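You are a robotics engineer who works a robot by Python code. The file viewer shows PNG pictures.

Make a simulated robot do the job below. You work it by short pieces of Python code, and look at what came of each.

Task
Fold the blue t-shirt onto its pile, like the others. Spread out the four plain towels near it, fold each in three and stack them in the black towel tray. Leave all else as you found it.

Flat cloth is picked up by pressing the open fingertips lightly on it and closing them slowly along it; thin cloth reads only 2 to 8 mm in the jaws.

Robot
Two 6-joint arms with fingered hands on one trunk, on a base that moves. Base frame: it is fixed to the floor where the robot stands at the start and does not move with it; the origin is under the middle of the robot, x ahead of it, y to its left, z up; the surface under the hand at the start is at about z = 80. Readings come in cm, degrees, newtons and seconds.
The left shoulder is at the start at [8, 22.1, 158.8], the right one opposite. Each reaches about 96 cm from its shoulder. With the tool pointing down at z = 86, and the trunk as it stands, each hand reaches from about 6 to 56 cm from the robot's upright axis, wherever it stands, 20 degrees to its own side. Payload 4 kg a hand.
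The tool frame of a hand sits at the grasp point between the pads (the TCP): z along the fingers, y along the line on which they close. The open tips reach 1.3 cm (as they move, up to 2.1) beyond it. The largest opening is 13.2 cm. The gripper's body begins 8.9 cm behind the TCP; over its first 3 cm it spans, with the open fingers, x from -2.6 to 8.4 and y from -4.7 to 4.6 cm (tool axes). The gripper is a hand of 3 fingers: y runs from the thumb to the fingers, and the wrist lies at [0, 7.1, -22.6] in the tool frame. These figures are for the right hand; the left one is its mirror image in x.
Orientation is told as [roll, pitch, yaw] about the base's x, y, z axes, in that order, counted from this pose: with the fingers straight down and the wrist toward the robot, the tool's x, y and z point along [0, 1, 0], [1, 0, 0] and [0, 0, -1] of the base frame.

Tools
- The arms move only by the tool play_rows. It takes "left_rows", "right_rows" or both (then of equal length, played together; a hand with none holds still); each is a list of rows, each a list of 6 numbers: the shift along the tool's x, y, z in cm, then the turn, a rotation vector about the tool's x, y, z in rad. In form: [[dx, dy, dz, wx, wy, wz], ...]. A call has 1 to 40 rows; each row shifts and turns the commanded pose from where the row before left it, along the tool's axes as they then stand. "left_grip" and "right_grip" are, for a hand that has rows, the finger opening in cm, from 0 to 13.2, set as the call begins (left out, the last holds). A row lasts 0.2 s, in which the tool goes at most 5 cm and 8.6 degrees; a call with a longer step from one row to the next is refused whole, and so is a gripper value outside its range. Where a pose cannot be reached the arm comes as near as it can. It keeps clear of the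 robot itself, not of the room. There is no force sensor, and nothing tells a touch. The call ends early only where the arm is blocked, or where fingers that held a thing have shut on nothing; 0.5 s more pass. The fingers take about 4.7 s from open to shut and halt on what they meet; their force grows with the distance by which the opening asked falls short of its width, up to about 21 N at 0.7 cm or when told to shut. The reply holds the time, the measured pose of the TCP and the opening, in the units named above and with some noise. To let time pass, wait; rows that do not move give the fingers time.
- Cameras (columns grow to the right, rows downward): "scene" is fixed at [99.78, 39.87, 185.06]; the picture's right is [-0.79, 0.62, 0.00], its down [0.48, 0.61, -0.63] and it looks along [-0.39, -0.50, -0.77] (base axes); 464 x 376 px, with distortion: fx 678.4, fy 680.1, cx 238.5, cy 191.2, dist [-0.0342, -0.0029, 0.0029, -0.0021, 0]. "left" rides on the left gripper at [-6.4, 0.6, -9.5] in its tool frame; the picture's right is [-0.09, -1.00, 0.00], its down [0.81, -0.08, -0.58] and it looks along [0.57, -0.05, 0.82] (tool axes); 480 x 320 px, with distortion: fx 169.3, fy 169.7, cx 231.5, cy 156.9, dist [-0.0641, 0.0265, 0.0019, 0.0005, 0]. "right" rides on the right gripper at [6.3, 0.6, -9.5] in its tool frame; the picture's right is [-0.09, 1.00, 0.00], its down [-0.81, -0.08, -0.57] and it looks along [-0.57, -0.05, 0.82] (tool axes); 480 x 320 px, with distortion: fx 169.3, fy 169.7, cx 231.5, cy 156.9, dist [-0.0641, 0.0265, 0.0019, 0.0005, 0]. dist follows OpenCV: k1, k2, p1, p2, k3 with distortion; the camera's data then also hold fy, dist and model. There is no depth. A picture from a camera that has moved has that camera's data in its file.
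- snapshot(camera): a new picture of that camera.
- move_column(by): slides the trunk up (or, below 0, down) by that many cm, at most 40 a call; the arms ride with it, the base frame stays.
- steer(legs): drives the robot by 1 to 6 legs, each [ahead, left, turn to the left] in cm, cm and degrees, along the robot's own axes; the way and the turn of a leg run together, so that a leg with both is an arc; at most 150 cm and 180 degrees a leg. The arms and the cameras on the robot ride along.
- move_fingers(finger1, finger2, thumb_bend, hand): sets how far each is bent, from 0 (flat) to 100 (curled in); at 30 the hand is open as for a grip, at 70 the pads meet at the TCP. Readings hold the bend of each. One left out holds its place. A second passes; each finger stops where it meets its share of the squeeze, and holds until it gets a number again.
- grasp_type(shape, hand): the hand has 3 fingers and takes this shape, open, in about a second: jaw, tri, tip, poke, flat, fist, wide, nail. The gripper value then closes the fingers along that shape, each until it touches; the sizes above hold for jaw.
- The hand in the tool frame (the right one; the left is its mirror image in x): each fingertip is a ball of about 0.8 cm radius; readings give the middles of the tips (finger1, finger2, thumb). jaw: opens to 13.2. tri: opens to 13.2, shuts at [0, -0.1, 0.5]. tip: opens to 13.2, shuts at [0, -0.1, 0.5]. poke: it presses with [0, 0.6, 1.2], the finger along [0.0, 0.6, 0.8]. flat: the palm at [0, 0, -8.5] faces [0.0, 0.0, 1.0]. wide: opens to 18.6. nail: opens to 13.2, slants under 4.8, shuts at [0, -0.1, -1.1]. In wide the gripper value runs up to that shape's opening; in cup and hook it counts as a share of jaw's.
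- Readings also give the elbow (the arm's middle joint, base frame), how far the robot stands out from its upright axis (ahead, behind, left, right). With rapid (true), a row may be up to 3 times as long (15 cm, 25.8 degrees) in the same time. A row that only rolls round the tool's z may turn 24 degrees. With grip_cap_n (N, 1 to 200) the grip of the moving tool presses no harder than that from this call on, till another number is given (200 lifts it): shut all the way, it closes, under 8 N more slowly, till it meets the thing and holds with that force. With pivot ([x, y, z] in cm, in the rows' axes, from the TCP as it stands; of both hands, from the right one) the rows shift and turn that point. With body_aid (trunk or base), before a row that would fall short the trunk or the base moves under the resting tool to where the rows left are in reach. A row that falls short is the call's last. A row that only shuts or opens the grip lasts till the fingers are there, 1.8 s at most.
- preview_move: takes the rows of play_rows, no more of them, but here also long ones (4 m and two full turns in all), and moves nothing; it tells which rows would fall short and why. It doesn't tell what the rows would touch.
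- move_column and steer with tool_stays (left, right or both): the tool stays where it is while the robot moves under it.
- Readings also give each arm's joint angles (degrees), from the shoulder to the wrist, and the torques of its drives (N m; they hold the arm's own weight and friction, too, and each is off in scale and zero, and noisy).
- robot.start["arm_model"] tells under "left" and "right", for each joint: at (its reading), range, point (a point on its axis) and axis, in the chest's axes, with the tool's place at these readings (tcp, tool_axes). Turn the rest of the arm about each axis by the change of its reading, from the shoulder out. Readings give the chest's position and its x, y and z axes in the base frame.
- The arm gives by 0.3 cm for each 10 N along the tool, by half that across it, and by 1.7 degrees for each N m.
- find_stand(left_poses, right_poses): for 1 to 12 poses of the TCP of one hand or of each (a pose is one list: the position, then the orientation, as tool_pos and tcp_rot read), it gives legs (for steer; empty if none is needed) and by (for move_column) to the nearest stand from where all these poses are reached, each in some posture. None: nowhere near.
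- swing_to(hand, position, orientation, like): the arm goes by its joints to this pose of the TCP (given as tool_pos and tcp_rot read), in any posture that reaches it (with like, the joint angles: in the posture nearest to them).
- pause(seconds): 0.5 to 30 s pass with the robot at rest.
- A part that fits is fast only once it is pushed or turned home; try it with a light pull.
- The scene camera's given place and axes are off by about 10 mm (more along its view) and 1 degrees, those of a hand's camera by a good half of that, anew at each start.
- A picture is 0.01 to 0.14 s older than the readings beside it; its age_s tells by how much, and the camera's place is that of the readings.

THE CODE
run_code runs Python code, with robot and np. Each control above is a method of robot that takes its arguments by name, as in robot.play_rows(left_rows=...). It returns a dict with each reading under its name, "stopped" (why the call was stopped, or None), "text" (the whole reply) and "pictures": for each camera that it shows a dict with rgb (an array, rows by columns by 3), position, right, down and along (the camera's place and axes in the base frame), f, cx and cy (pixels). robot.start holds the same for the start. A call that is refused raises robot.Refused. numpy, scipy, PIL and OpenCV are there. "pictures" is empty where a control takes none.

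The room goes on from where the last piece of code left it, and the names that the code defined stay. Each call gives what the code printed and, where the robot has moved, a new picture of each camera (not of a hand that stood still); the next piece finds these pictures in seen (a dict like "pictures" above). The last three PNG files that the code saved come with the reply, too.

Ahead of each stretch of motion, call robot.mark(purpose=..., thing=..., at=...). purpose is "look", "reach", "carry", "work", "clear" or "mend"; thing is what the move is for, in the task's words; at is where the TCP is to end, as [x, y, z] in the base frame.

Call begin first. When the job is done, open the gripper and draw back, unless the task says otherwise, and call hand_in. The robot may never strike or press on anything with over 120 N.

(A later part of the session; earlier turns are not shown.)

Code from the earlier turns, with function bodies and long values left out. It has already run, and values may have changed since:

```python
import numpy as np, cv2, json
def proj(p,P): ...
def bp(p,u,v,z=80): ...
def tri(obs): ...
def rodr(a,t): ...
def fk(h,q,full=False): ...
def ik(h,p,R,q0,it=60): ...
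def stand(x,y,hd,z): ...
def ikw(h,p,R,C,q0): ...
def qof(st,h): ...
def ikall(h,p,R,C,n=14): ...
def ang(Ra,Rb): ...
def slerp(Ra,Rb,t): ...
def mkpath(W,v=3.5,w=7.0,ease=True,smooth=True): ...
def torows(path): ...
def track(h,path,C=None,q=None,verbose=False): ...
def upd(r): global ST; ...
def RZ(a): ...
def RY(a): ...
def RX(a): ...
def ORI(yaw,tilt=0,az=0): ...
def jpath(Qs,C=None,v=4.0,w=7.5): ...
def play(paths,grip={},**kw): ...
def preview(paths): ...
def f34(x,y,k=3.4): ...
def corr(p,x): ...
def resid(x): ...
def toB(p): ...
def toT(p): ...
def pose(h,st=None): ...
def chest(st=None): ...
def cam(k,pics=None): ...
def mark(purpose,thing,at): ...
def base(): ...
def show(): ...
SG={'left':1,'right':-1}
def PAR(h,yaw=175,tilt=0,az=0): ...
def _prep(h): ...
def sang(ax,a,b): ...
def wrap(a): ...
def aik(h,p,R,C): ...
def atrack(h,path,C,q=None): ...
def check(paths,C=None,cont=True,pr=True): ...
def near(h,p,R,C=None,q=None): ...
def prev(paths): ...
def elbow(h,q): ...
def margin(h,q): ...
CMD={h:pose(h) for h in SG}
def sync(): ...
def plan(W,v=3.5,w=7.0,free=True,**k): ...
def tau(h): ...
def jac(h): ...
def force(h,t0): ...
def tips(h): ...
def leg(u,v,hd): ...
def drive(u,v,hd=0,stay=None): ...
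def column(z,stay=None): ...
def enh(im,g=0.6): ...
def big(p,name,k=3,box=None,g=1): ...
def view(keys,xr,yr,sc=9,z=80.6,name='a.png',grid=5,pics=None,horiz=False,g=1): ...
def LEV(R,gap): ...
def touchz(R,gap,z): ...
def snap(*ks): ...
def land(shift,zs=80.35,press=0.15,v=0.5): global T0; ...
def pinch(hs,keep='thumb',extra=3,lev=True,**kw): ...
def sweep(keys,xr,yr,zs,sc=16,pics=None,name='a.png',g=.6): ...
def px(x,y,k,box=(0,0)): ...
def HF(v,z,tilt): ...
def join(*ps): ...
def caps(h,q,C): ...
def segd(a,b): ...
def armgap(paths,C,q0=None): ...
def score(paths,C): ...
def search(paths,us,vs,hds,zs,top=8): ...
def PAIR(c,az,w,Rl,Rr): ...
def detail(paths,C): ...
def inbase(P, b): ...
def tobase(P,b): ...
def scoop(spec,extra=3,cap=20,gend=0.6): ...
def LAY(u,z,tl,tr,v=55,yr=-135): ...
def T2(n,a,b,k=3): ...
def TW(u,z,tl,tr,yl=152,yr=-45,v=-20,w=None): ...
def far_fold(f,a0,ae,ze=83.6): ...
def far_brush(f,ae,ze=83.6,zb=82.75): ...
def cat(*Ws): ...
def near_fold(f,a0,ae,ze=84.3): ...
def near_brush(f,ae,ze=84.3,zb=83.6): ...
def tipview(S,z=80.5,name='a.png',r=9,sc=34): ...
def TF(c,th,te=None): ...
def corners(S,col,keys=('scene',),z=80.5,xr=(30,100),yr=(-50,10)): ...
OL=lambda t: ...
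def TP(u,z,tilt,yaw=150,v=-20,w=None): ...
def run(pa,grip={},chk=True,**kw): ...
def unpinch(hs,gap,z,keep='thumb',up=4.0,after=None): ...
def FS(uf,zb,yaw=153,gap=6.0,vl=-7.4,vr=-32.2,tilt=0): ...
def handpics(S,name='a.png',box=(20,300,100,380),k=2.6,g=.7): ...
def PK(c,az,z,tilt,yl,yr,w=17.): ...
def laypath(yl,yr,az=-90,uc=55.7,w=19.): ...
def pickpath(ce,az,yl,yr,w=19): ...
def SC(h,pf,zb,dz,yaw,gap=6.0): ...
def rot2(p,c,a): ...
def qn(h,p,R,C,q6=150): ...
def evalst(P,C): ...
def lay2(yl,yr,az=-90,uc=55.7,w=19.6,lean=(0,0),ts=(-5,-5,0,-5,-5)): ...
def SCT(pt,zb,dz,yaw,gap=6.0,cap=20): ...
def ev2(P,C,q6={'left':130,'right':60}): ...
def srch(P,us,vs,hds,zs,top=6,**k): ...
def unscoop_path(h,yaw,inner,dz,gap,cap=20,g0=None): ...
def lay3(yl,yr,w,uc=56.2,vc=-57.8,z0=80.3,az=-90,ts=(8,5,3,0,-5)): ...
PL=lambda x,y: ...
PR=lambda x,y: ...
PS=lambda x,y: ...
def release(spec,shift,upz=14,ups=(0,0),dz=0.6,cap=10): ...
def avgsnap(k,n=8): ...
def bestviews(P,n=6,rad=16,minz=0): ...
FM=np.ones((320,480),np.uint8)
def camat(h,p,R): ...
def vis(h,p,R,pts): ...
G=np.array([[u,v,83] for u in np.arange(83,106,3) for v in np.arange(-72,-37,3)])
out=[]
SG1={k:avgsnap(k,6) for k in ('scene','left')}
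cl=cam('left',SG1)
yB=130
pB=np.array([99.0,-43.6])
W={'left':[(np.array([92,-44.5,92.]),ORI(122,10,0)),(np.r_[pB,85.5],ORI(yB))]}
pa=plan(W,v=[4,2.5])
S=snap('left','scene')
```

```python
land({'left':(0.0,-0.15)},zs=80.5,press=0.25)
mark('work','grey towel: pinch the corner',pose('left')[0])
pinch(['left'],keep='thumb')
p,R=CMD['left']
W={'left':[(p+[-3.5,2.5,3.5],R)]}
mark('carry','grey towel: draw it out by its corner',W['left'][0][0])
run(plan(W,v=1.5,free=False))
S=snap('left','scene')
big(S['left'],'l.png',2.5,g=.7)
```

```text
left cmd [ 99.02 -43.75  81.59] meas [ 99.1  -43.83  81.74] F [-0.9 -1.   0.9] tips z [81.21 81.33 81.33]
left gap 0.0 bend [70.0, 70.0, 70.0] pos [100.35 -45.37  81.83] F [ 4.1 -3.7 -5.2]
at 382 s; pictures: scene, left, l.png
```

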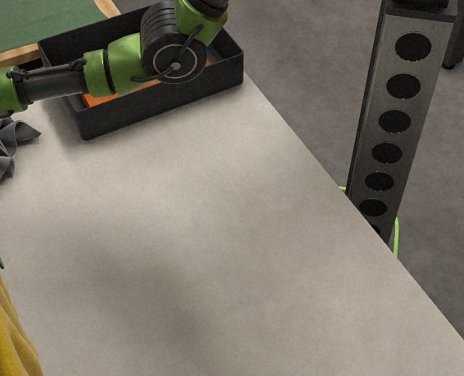

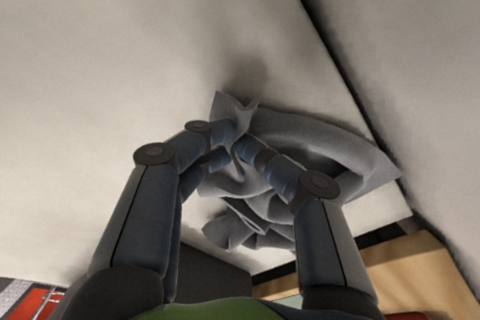

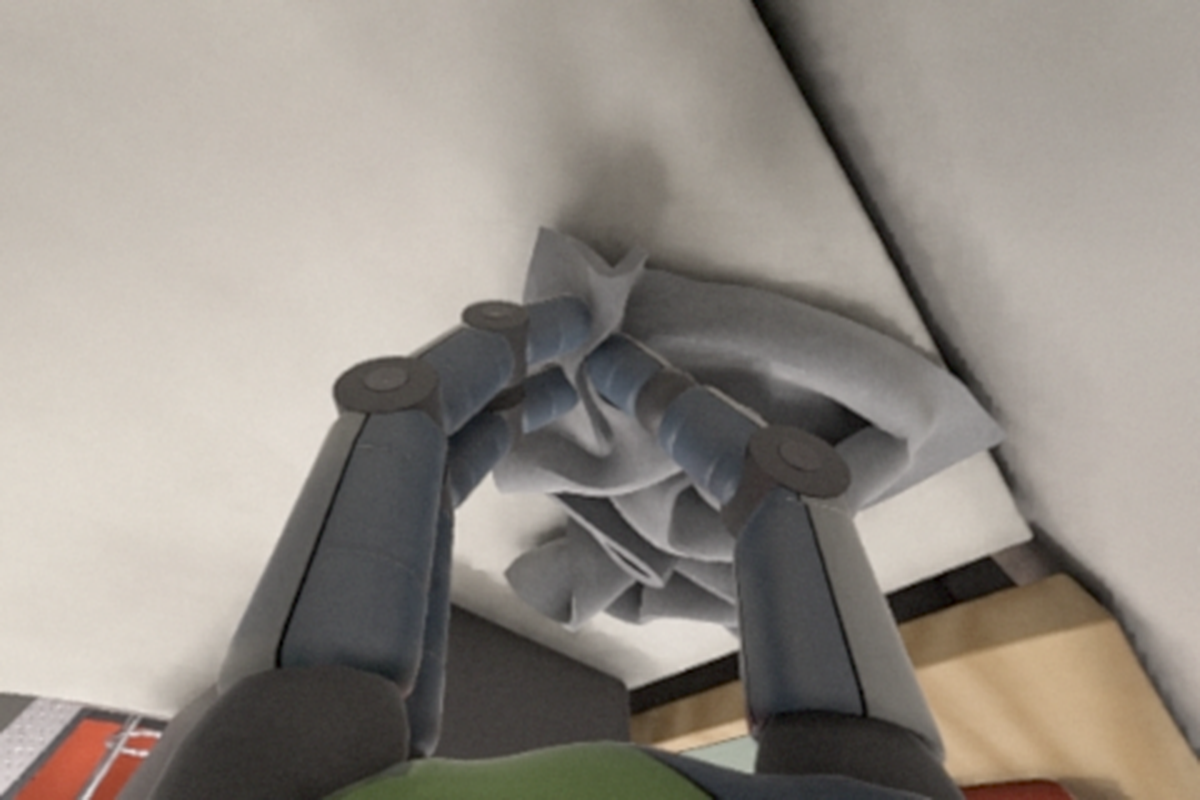

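```python
W={'left':[(np.array([87,-31.,85.5]),ORI(130)),(np.array([74,-16.,85.5]),ORI(128)),(np.array([63,-5.,85.]),ORI(125))]}
pa=plan(W,v=3.2,free=False); check(pa)
mark('carry','grey towel: draw it out by its corner',W['left'][-1][0])
run(pa)
S=snap('left','scene')
big(S['scene'],'s0.png',2.5)
print(ev2({'left':[CMD['left']]},stand(18,-20,0,148)))
```

```text
left n 18 margin 15 (row 13 j2) maxstep 7 q0 [18.0, 27.0, 55.0, 24.0, -48.0, 141.0] qend [88.0, -20.0, 110.0, 39.0, -98.0, 80.0] elbow zmin 110 wrist umax 92 zmin 108
  [left off by [-0.4 -0.   0.2] 0.6 deg]
(21.8, 99.0)
at 387 s; pictures: scene, left, s0.png
```

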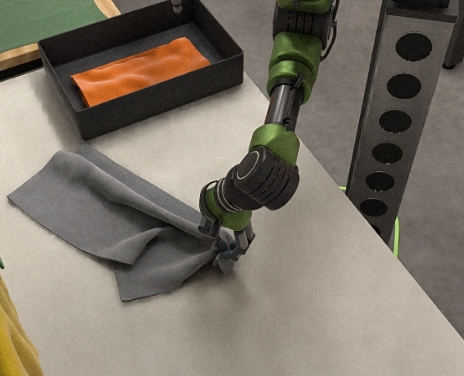

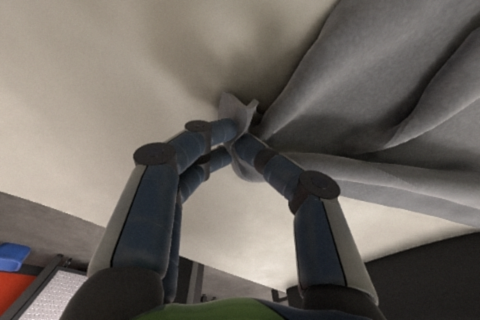

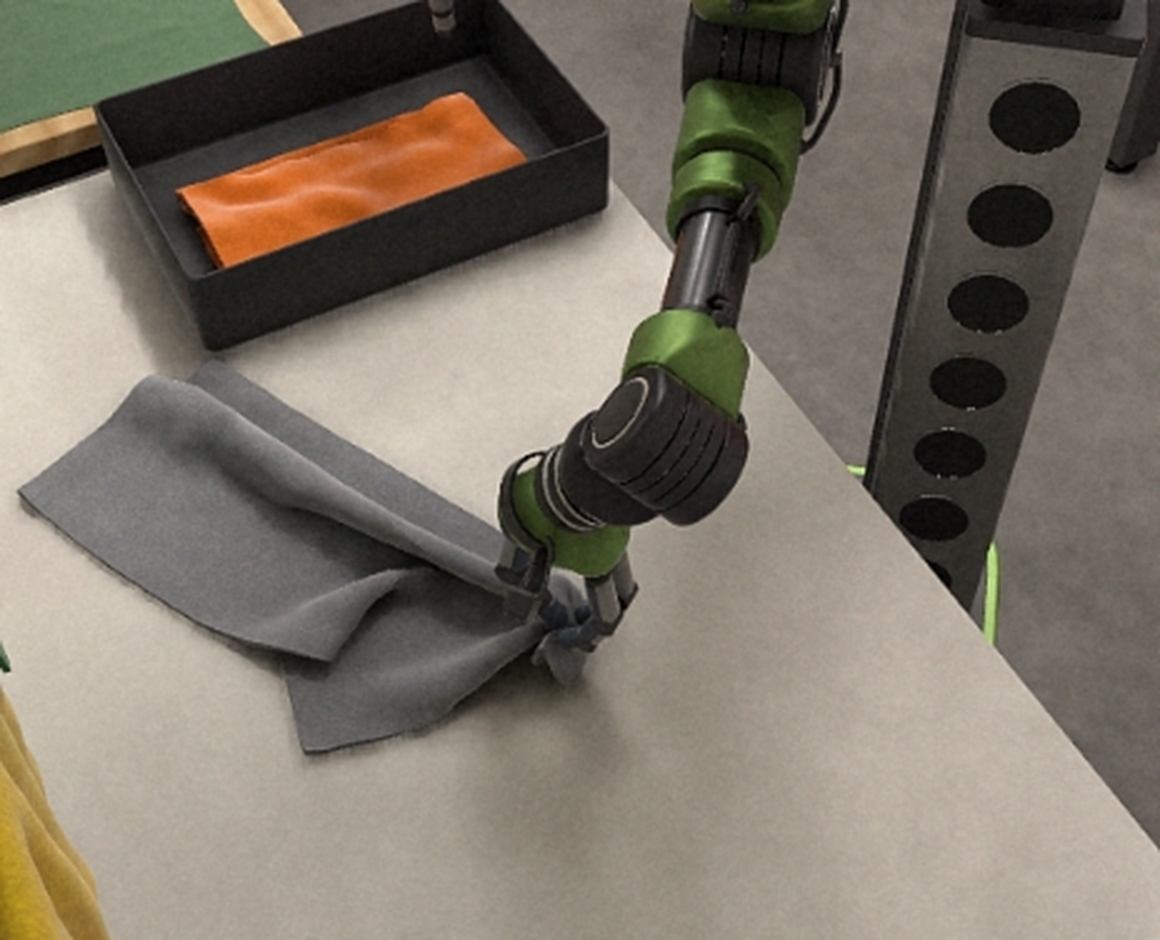

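```python
SA={'scene':avgsnap('scene')}
view(['scene'],(52,98),(-52,6),sc=20,z=80.5,pics=SA,name='b.png',g=.7)
cs=cam('scene',SA)
for n,xy in [('C',(304,752)),('Cedge',(284,675)),('Cshort',(400,735)),('D',(19,492)),('A',(213,357))]: print(n,bp(cs,*px(*xy,2.5),z=80.5).round(1))
```

```text
C [82.4 -6.7 80.5]
Cedge [ 81.2 -13.2  80.5]
Cshort [75.9 -4.7 80.5]
D [ 93.4 -38.9  80.5]
A [ 74.9 -45.3  80.5]
at 387 s; pictures: b.png
```

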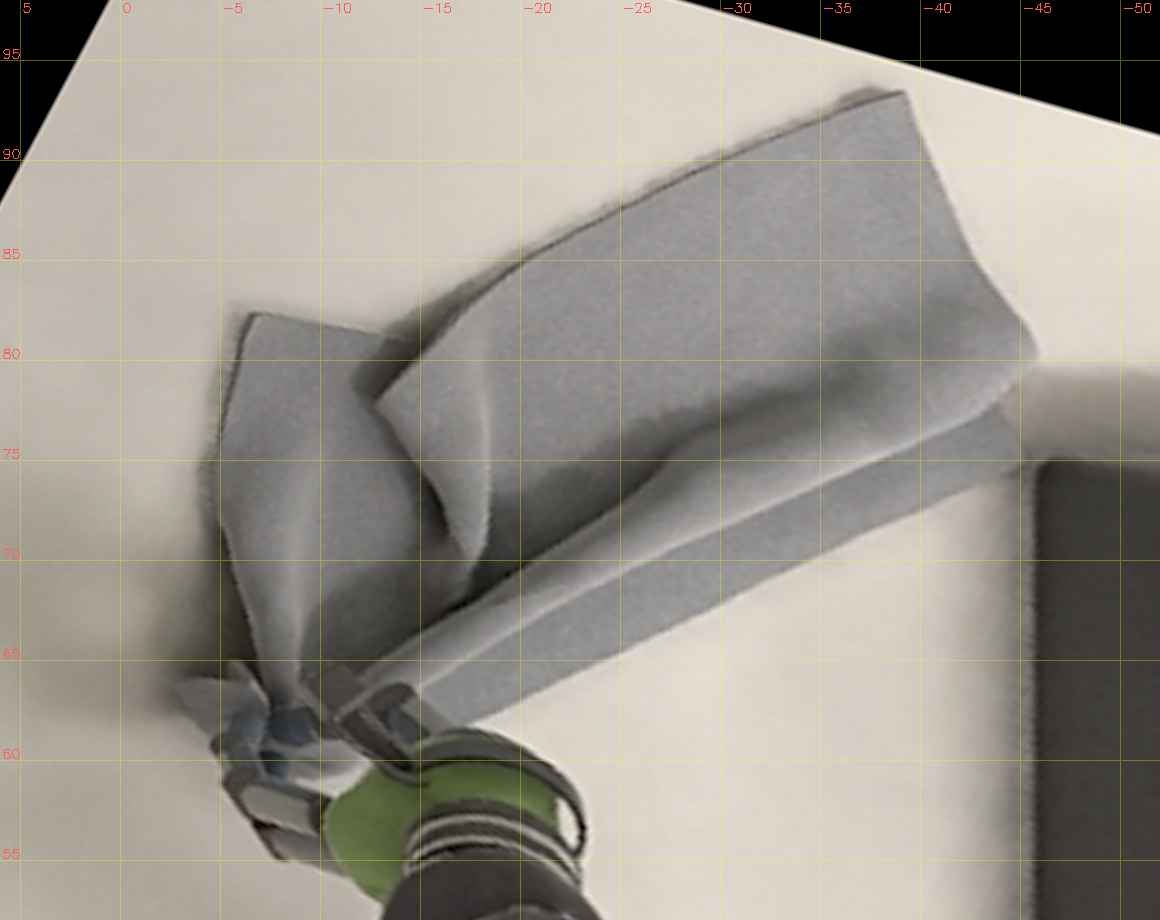

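```python
yC=-18; pC=np.array([77.4,-8.2])
P={'left':[CMD['left']]*3,'right':[(np.r_[pC,86],ORI(yC)),(np.r_[pC,81.6],ORI(yC)),(np.array([75.2,-7.5,81.7]),ORI(yC))]}
o=srch(P,(14,18,22),(-30,-24,-18,-12),(0,10,20,30),(148,),top=14)
p,R=pose('right'); print(inbase(tobase({'right':(p,R)},base()),(20,-20,15))['right'][0])
```

```text
[(10.5, 2.1, 22, -30, 30, 148), (8.7, 2.0, 18, -24, 30, 148), (5.8, 2.1, 22, -24, 30, 148), (5.5, 2.1, 22, -24, 20, 148), (4.3, 2.0, 22, -18, 20, 148), (3.5, 2.0, 22, -12, 10, 148), (2.6, 2.0, 14, -18, 30, 148), (2.4, 2.0, 18, -18, 30, 148), (2.1, 2.0, 18, -12, 20, 148), (0.9, 2.0, 14, -12, 30, 148), (0.2, 2.0, 22, -18, 30, 148), (-1.0, 2.0, 22, -12, 20, 148), (-2.6, 2.0, 18, -12, 30, 148), (-3.1, 2.0, 18, -18, 20, 148)]
[ 57.07984392 -17.51010549  98.        ]
at 387 s; pictures: none, as the robot has not moved
```

```python
mark('reach','grey towel second corner',np.r_[pC,81.6])
drive(22,-30,28,stay='left'); show()
pl,Rl=pose('left')
W={'left':[(np.array([62.8,-4.6,84.2]),ORI(135)),(np.array([62.8,-4.4,83.2]),ORI(145))],'right':[(np.array([72,-15.5,92.]),ORI(-35)),(np.r_[pC,85.3],ORI(yC))]}
pa=plan(W,v=[4,2.5],w=8); check(pa); print(armgap(pa,chest()))
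run(pa,{'right':5.0})
S=snap()
tipview({'right':S['right']},r=11)
big(S['scene'],'s.png',2.5)
```

```text
t 397.5 stopped None base(T) [ 22.1 -29.8  28.8] chest z 147.99
  left [62.41 -4.57 85.16] z [ 0.  0. -1.] y [-0.59  0.81  0.  ] gap 0.0 q [-18.0, 4.0, 88.0, 37.0, -75.0, 110.0]
  right [ 57.62 -18.86  98.  ] z [-0.05  0.07 -1.  ] y [ 0.6  -0.8  -0.09] gap 5.47 q [-11.0, -10.0, 123.0, 46.0, -104.0, 108.0]
left n 11 margin 40 (row 0 j5) maxstep 2 q0 [-18.0, 4.0, 87.0, 37.0, -75.0, 110.0] qend [-20.0, 2.0, 86.0, 31.0, -61.0, 127.0] elbow zmin 111 wrist umax 58 zmin 106
right n 11 margin 4 (row 5 j5) maxstep 9 q0 [-11.0, -10.0, 122.0, 47.0, -104.0, 108.0] qend [-9.0, 34.0, 43.0, 33.0, -100.0, 55.0] elbow zmin 110 wrist umax 84 zmin 108
1.7467570456060875
at 400 s; pictures: scene, right, left, a.png, s.png
```

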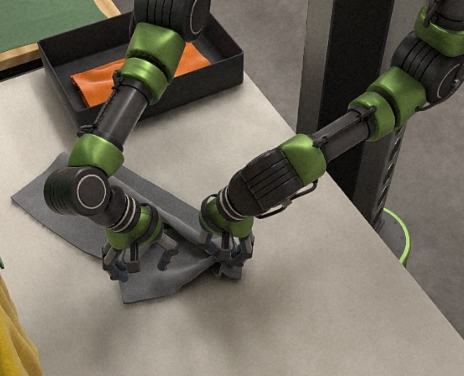

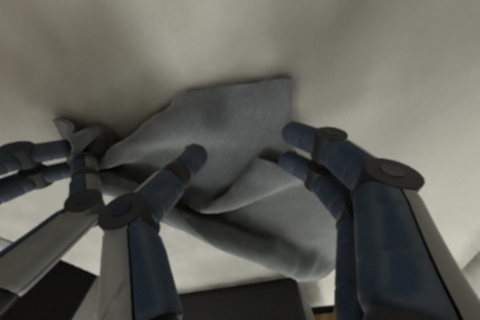

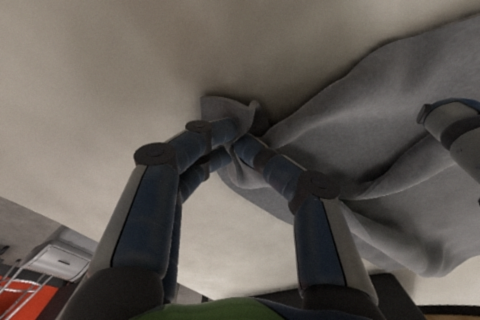

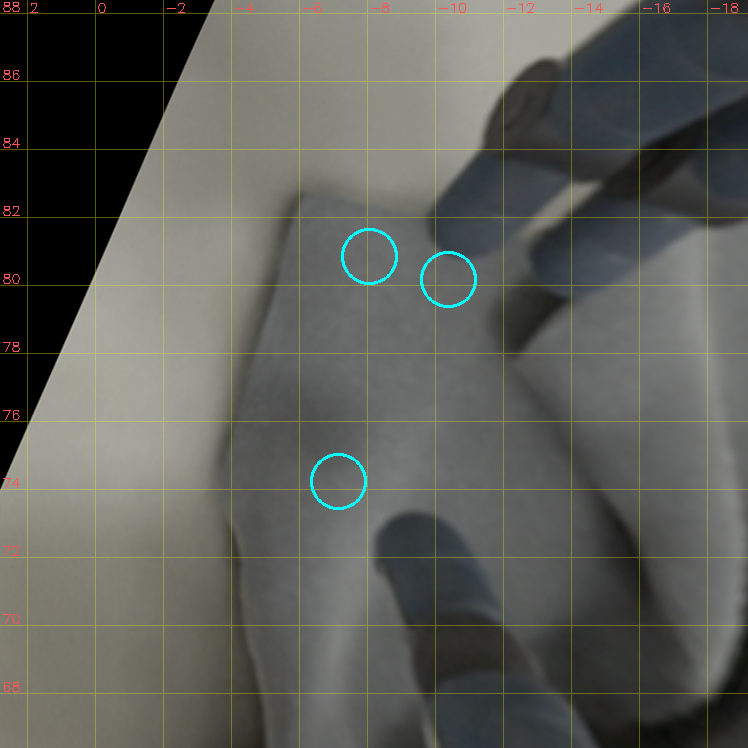

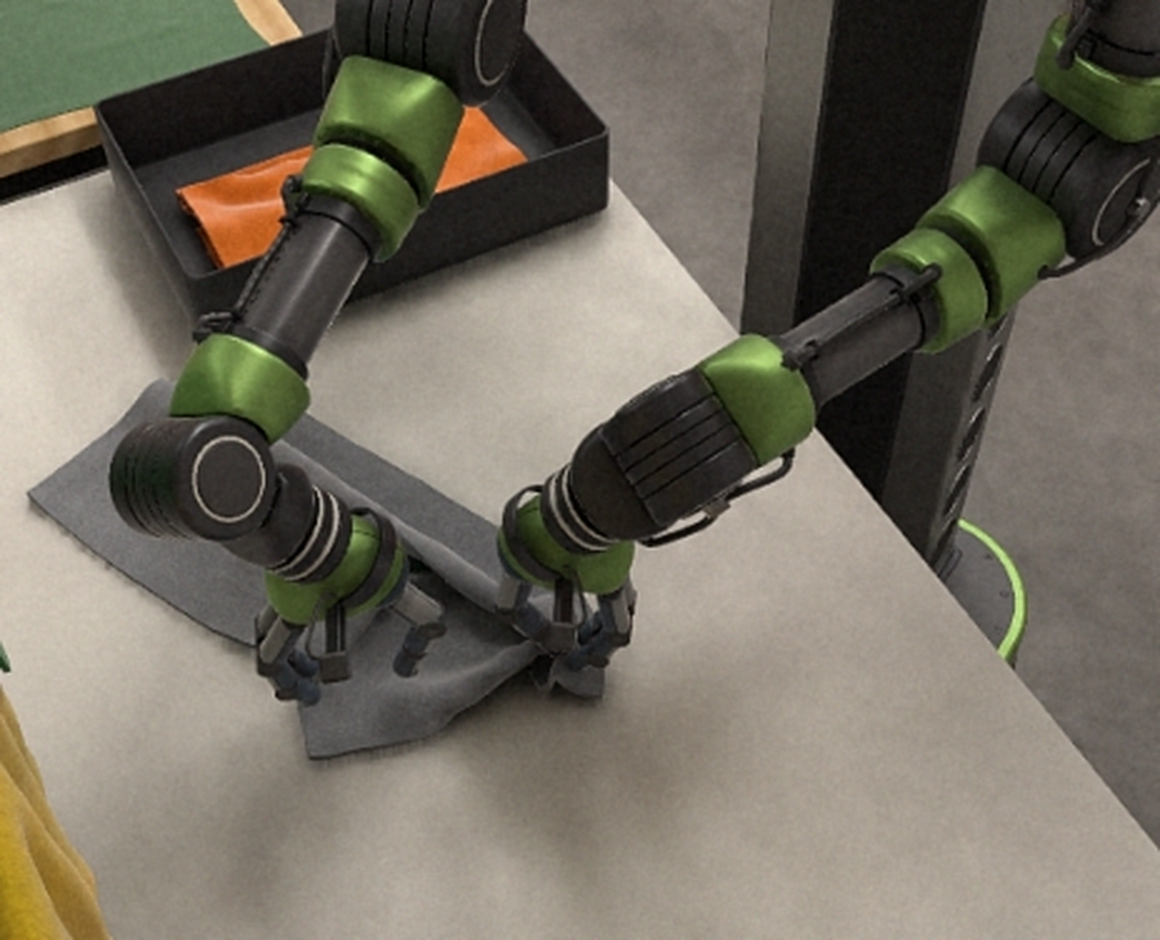

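```python
land({'right':(0.2,0.35)},zs=80.5,press=0.25)
mark('work','grey towel: pinch the second corner',pose('right')[0])
pinch(['right'],keep='thumb')
W={h:[(np.r_[CMD[h][0][:2],87.0]+[-1.0,-1.0,0],CMD[h][1])] for h in SG}
mark('carry','grey towel: lift it by its short edge',W['left'][0][0]*.5+W['right'][0][0]*.5)
run(plan(W,v=1.5,free=False))
show()
S=snap(); handpics(S,box=(20,300,60,420),k=2.2,g=.6)
big(S['scene'],'s.png',2.5)
```

```text
right cmd [77.58 -7.85 81.62] meas [77.75 -7.83 81.71] F [1.  0.5 1. ] tips z [81.2  81.17 81.28]
right gap 0.0 bend [70.0, 70.0, 70.0] pos [75.51 -7.04 81.78] F [0.1 0.7 2. ]
t 407.0 stopped None base(T) [ 22.1 -29.8  28.8] chest z 147.99
  left [61.78 -5.42 86.94] z [-0.  0. -1.] y [-0.82  0.57  0.  ] gap 0.0 q [-21.0, -1.0, 96.0, 28.0, -66.0, 132.0]
  right [74.42 -8.17 86.99] z [ 0.  0. -1.] y [ 0.95 -0.31  0.  ] gap 0.0 q [-11.0, 27.0, 59.0, 35.0, -106.0, 62.0]
at 407 s; pictures: scene, right, left, a.png, s.png
```

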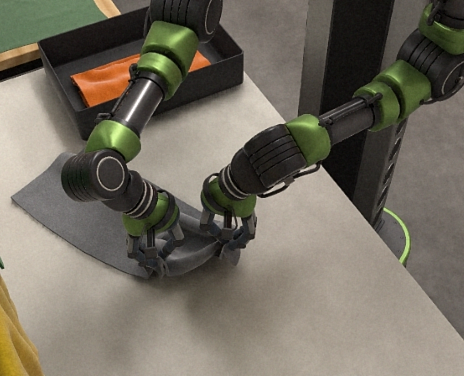

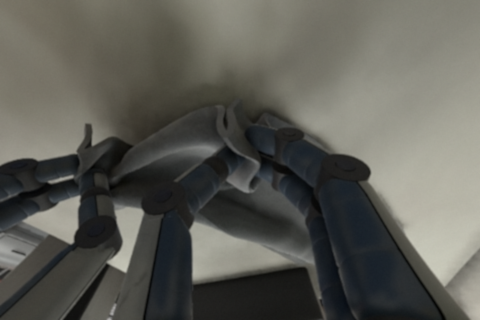

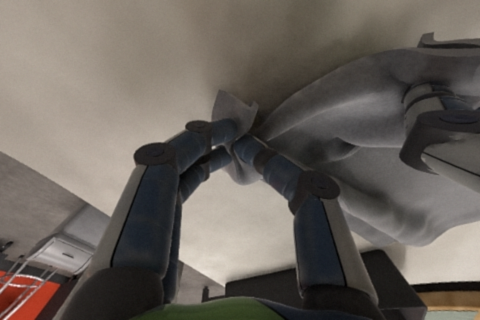

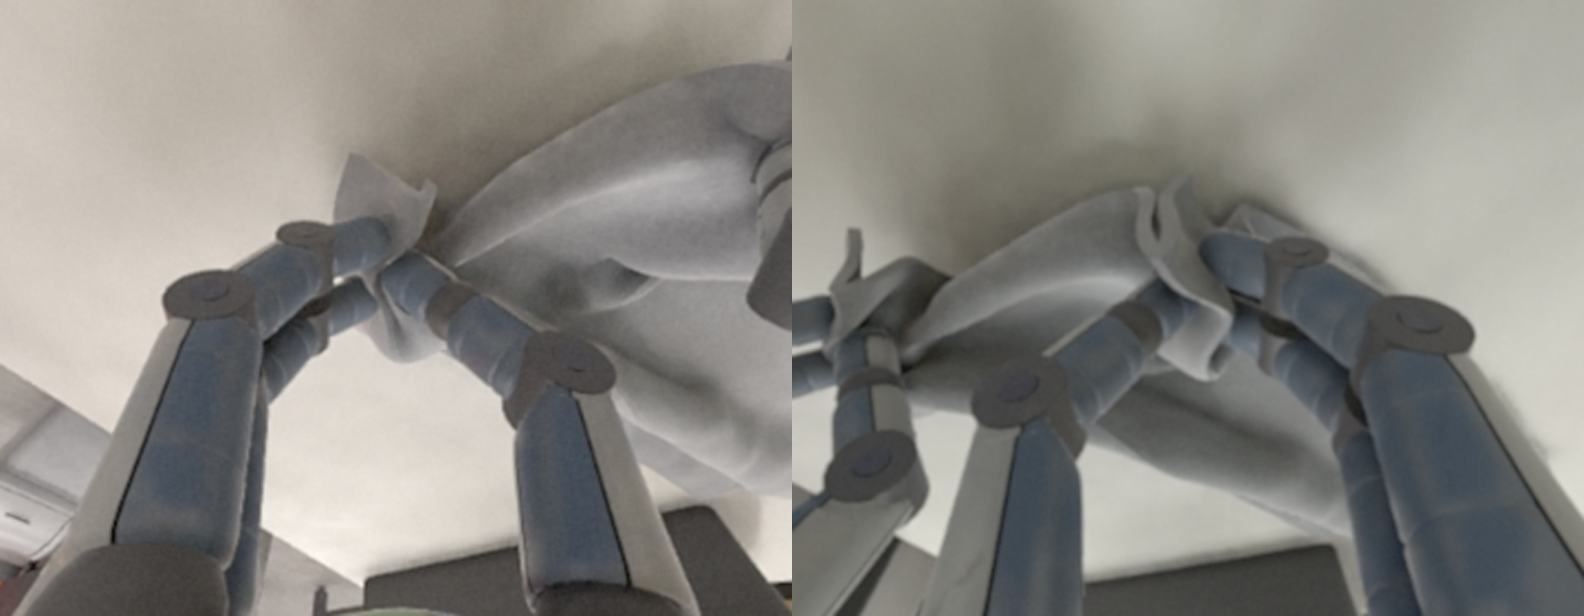

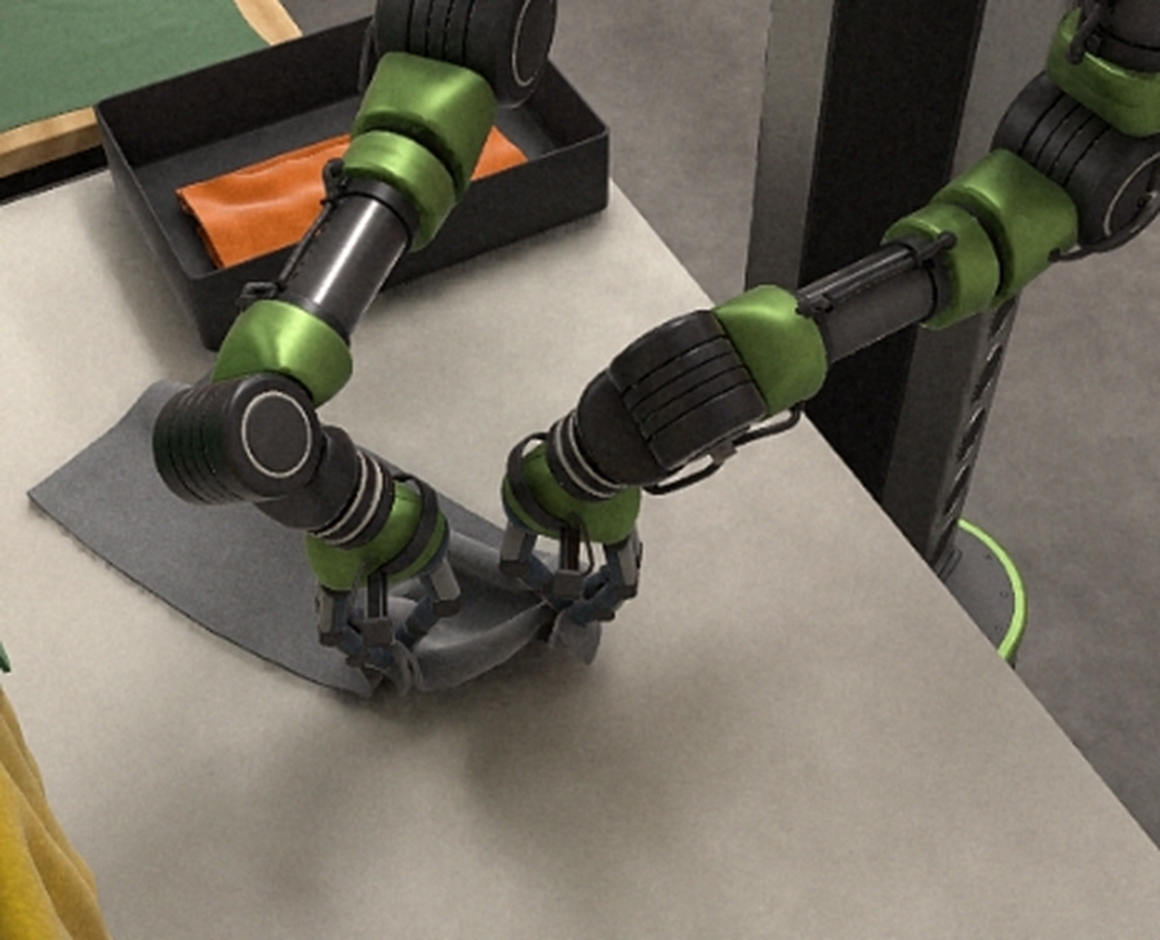

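```python
ylg,yrg,wg=84,-92,15.3
b0=base(); fw=np.array([np.cos(np.radians(b0[2])),np.sin(np.radians(b0[2]))]); cH=b0[:2]+52*fw
W=join(PK((68,-7),60,98,18,74,-96,14.3),PK((68,-6),42,113,38,80,-94,wg),PK(cH,b0[2],128,55,ylg,yrg,wg))
paL=plan(W,v=3.8,w=7.5,free=False); check(paL); print(armgap(paL,chest()))
Q6={'left':90,'right':90}
for x,z,t,zt in [(52,128,55,148),(52,118,55,138),(50,108,48,138),(50,97,40,138),(54,96,36,138),(62,90,25,138),(70,85.5,15,138),(73.5,83,12,138),(73.5,82,12,138),(73.5,82,5,138)]:
    P=join(PK((x,0),0,z,t,ylg,yrg,wg)); C=stand(0,0,0,zt); print(x,z,t,ev2(P,C,Q6),qn('left',*P['left'][0],C,90).round(0) if qn('left',*P['left'][0],C,90) is not None else None)
```

```text
left n 14 margin 0 (row 14 j3) maxstep 6 q0 [-21.0, -0.0, 95.0, 29.0, -66.0, 132.0] qend [-16.0, 10.0, 147.0, 27.0, -99.0, 98.0] elbow zmin 110 wrist umax 56 zmin 110
right n 14 margin -1 (row 14 j3) maxstep 11 q0 [-11.0, 27.0, 57.0, 35.0, -106.0, 61.0] qend [-16.0, 7.0, 148.0, 26.0, -93.0, 104.0] elbow zmin 111 wrist umax 81 zmin 110
-0.29953190622013626
52 128 55 (-0.7, 1.0) [-16.   9. 147.  27. -99.  98.]
52 118 55 (-0.7, 1.0) [-16.   9. 147.  27. -99.  98.]
50 108 48 (4.1, 1.0) [-16.  -4. 142.  28. -89.  95.]
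50 97 40 (16.1, 1.0) [-15.  -9. 130.  31. -80.  90.]
54 96 36 (24.1, 1.0) [-13.  -2. 122.  33. -83.  91.]
62 90 25 (30.2, 1.0) [ -9.  13.  97.  36. -85.  89.]
70 85.5 15 (33.4, 1.0) [ -7.  32.  63.  39. -82.  85.]
73.5 83 12 (20.9, 1.0) [ -7.  43.  39.  40. -74.  78.]
73.5 82 12 (17.4, 1.0) [ -7.  44.  35.  41. -72.  76.]
73.5 82 5 (-99, -99) None
at 407 s; pictures: none, as the robot has not moved
```

```python
cH=b0[:2]+54*fw
W=join(PK((68,-7),60,98,18,76,-96,14.8),PK((69,-5.5),42,113,36,82,-94,wg),PK(cH,b0[2],127,52,ylg,yrg,wg))
paL=plan(W,v=3.6,w=7.0,free=False); check(paL); print(armgap(paL,chest()))
mark('carry','grey towel: lift it by its short edge',[*cH,127])
run(paL)
show()
S=snap(); handpics(S,box=(0,320,40,440),k=2,g=.6)
big(S['scene'],'s.png',2.5)
```

```text
left n 14 margin 5 (row 14 j3) maxstep 6 q0 [-21.0, -0.0, 95.0, 29.0, -66.0, 132.0] qend [-15.0, 12.0, 142.0, 29.0, -100.0, 99.0] elbow zmin 110 wrist umax 56 zmin 110
right n 14 margin 4 (row 14 j3) maxstep 11 q0 [-11.0, 27.0, 57.0, 35.0, -106.0, 61.0] qend [-14.0, 10.0, 143.0, 28.0, -94.0, 104.0] elbow zmin 111 wrist umax 81 zmin 110
-0.29953190622013626
t 410.5 stopped None base(T) [ 22.1 -29.8  28.8] chest z 147.99
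  left [ 65.79   2.93 127.  ] z [ 0.69  0.38 -0.62] y [-0.42  0.9   0.08] gap 0.0 q [-14.0, 12.0, 143.0, 29.0, -100.0, 99.0]
  right [ 73.03 -10.44 127.04] z [ 0.69  0.38 -0.62] y [ 0.46 -0.89 -0.03] gap 0.0 q [-15.0, 10.0, 144.0, 27.0, -94.0, 105.0]
at 411 s; pictures: scene, right, left, a.png, s.png
```

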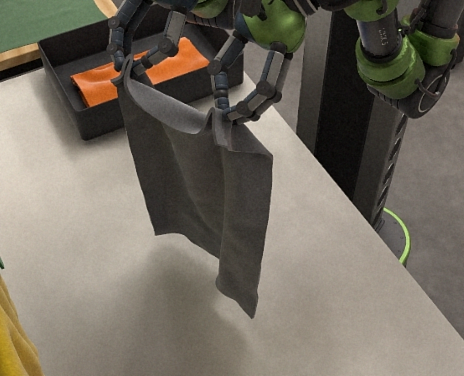

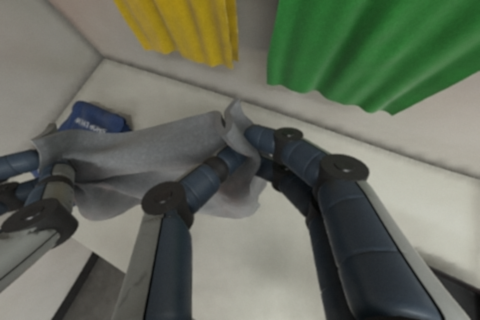

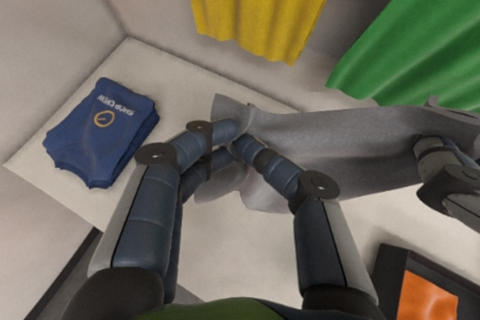

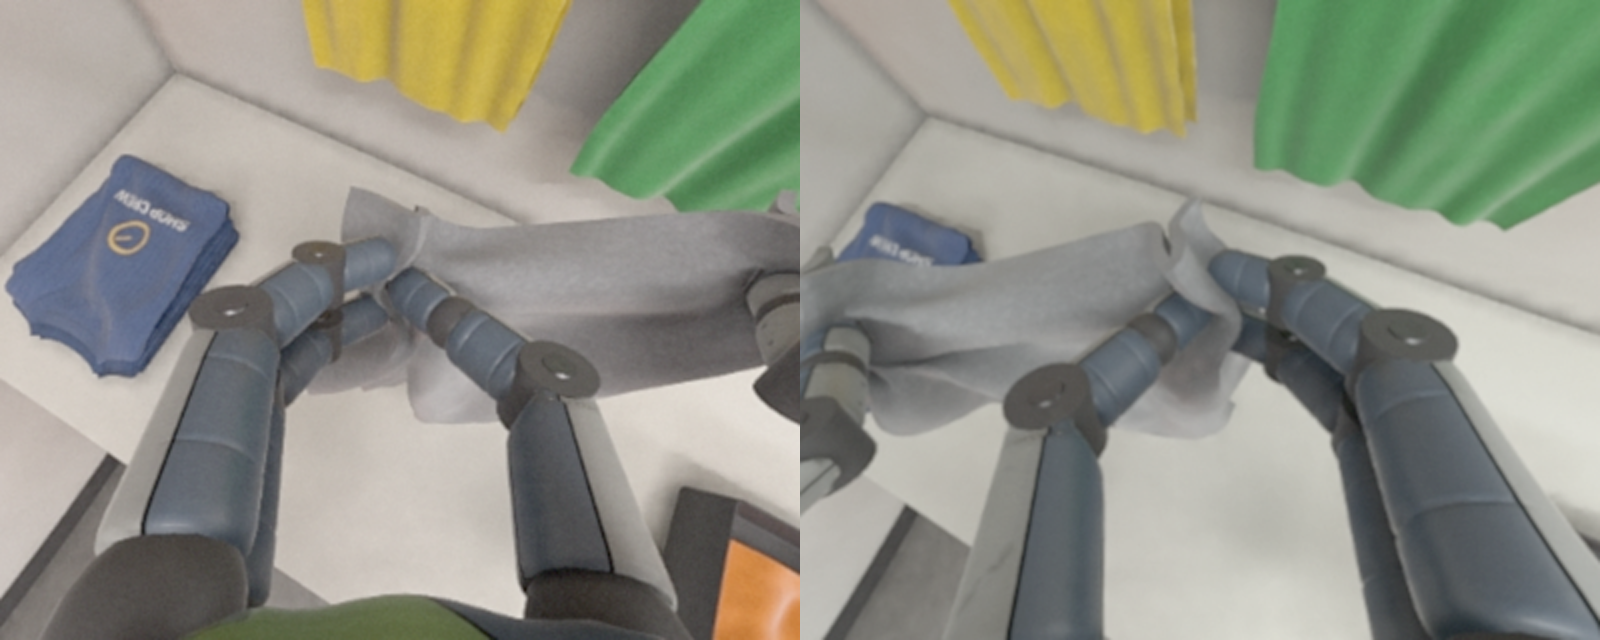

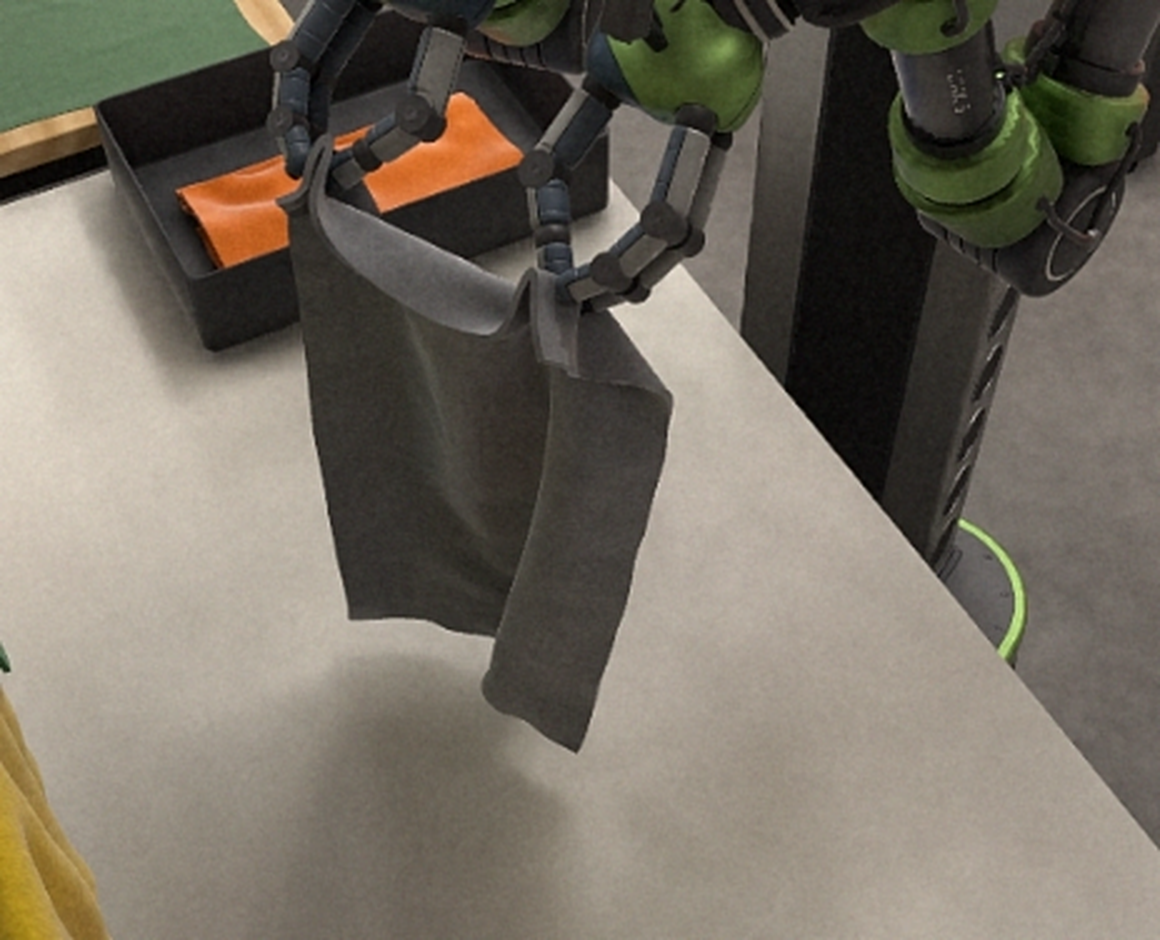

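```python
cl,cr,cs=cam('left',S),cam('right',S),cam('scene',S)
PL=lambda x,y:(cl,*px(x,y,2,(40,0))); PR=lambda x,y:(cr,*px(x-800,y,2,(40,0))); PS=lambda x,y:(cs,*px(x,y,2.5))
print(tri([PS(349,617),PR(1234,404)]))
for xy in [(349,617),(400,617),(440,630),(497,636),(483,688),(495,708),(530,722),(578,751)]: 
    X=bp(*PS(*xy),z=83); print(xy,X.round(1),(RZ(-b0[2])@(X-[b0[0],b0[1],0])).round(1))
SA={k:avgsnap(k,6) for k in ('scene',)}
big(SA['scene'],'s.png',4.2,box=(100,40,290,310),g=.5)
```

```text
(array([ 73.99145764, -14.21744444,  81.91316453]), [array([ 8., -1.]), array([ 2.9, -3.5])])
(349, 617) [ 75.5 -14.   83. ] [ 54.5 -11.8  83. ]
(400, 617) [ 72.3 -12.2  83. ] [52.5 -8.7 83. ]
(440, 630) [70.2 -9.8 83. ] [51.8 -5.6 83. ]
(497, 636) [66.8 -7.4 83. ] [50.  -1.9 83. ]
(483, 688) [69.6 -4.  83. ] [54.1 -0.2 83. ]
(495, 708) [69.6 -2.1 83. ] [55.   1.4 83. ]
(530, 722) [68.  0. 83.] [54.6  4.1 83. ]
(578, 751) [66.1  3.6 83. ] [54.7  8.1 83. ]
at 416 s; pictures: s.png
```

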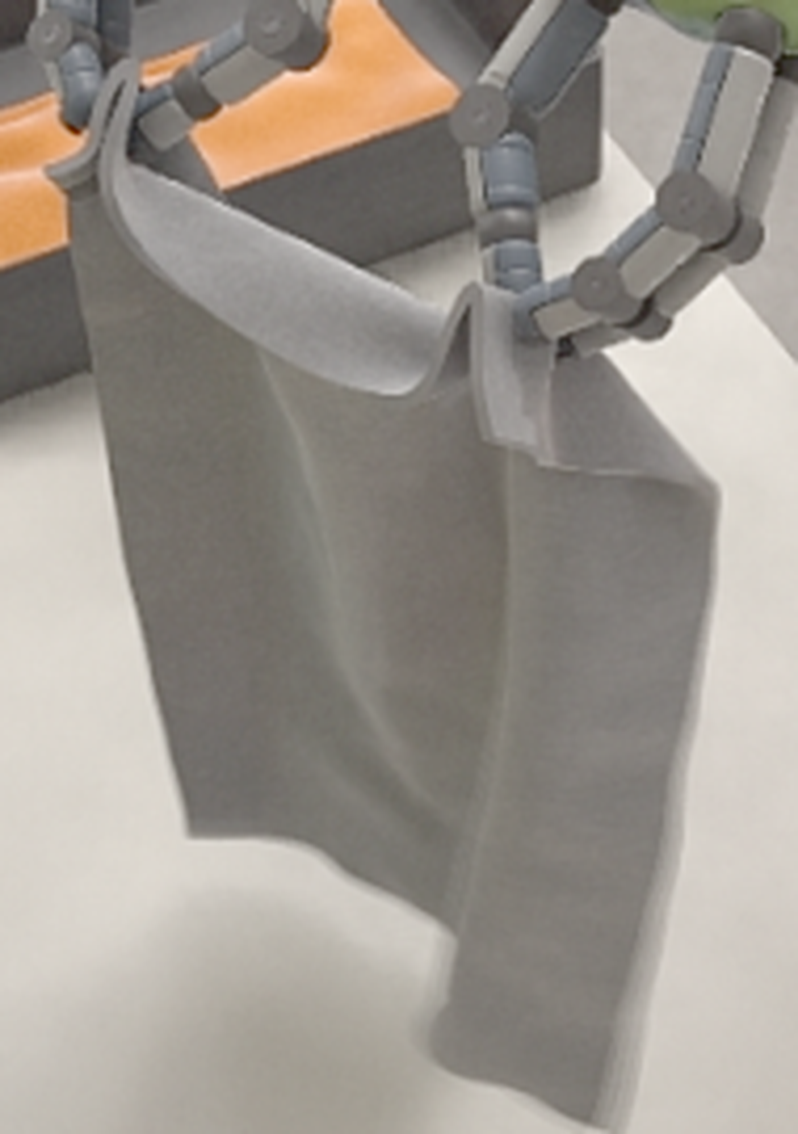

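```python
mark('carry','grey towel: spread it on the table',[28,-20,127])
drive(-26,-20,0); column(138.15); b=base(); print(b)
wg=15.8
W=join(PK((b[0]+52.5,-20),0,106,46,ylg,yrg,wg),PK((b[0]+53,-20),0,95,36,ylg,yrg,wg))
pa=plan(W,v=3.8); check(pa)
mark('carry','grey towel: spread it on the table',[b[0]+53,-20,95])
run(pa)
S=snap(); handpics(S,box=(0,320,40,440),k=2,g=.6); big(S['scene'],'s0.png',2)
mark('carry','grey towel: spread it on the table',[61.5,-20,95])
drive(8.5,-20,0); show()
S=snap(); big(S['scene'],'s.png',2.5)
```

```text
[-26.07645691 -20.39562686  -0.35      ]
left n 8 margin 5 (row 0 j3) maxstep 4 q0 [-14.0, 13.0, 142.0, 29.0, -100.0, 99.0] qend [-12.0, -4.0, 123.0, 33.0, -82.0, 89.0] elbow zmin 101 wrist umax 14 zmin 114
right n 8 margin 4 (row 0 j3) maxstep 4 q0 [-15.0, 10.0, 143.0, 28.0, -94.0, 104.0] qend [-13.0, -5.0, 123.0, 33.0, -76.0, 96.0] elbow zmin 101 wrist umax 13 zmin 113
t 426.6 stopped None base(T) [  8.5 -19.4   0.1] chest z 138.17
  left [ 61.65 -11.22  94.79] z [ 0.59 -0.   -0.81] y [0.08 1.   0.05] gap 0.0 q [-12.0, -4.0, 123.0, 33.0, -82.0, 90.0]
  right [ 61.71 -26.93  94.84] z [ 0.59  0.   -0.81] y [-0.02 -1.   -0.02] gap 0.0 q [-13.0, -6.0, 124.0, 32.0, -76.0, 96.0]
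at 427 s; pictures: scene, right, left, a.png, s0.png, s.png
```

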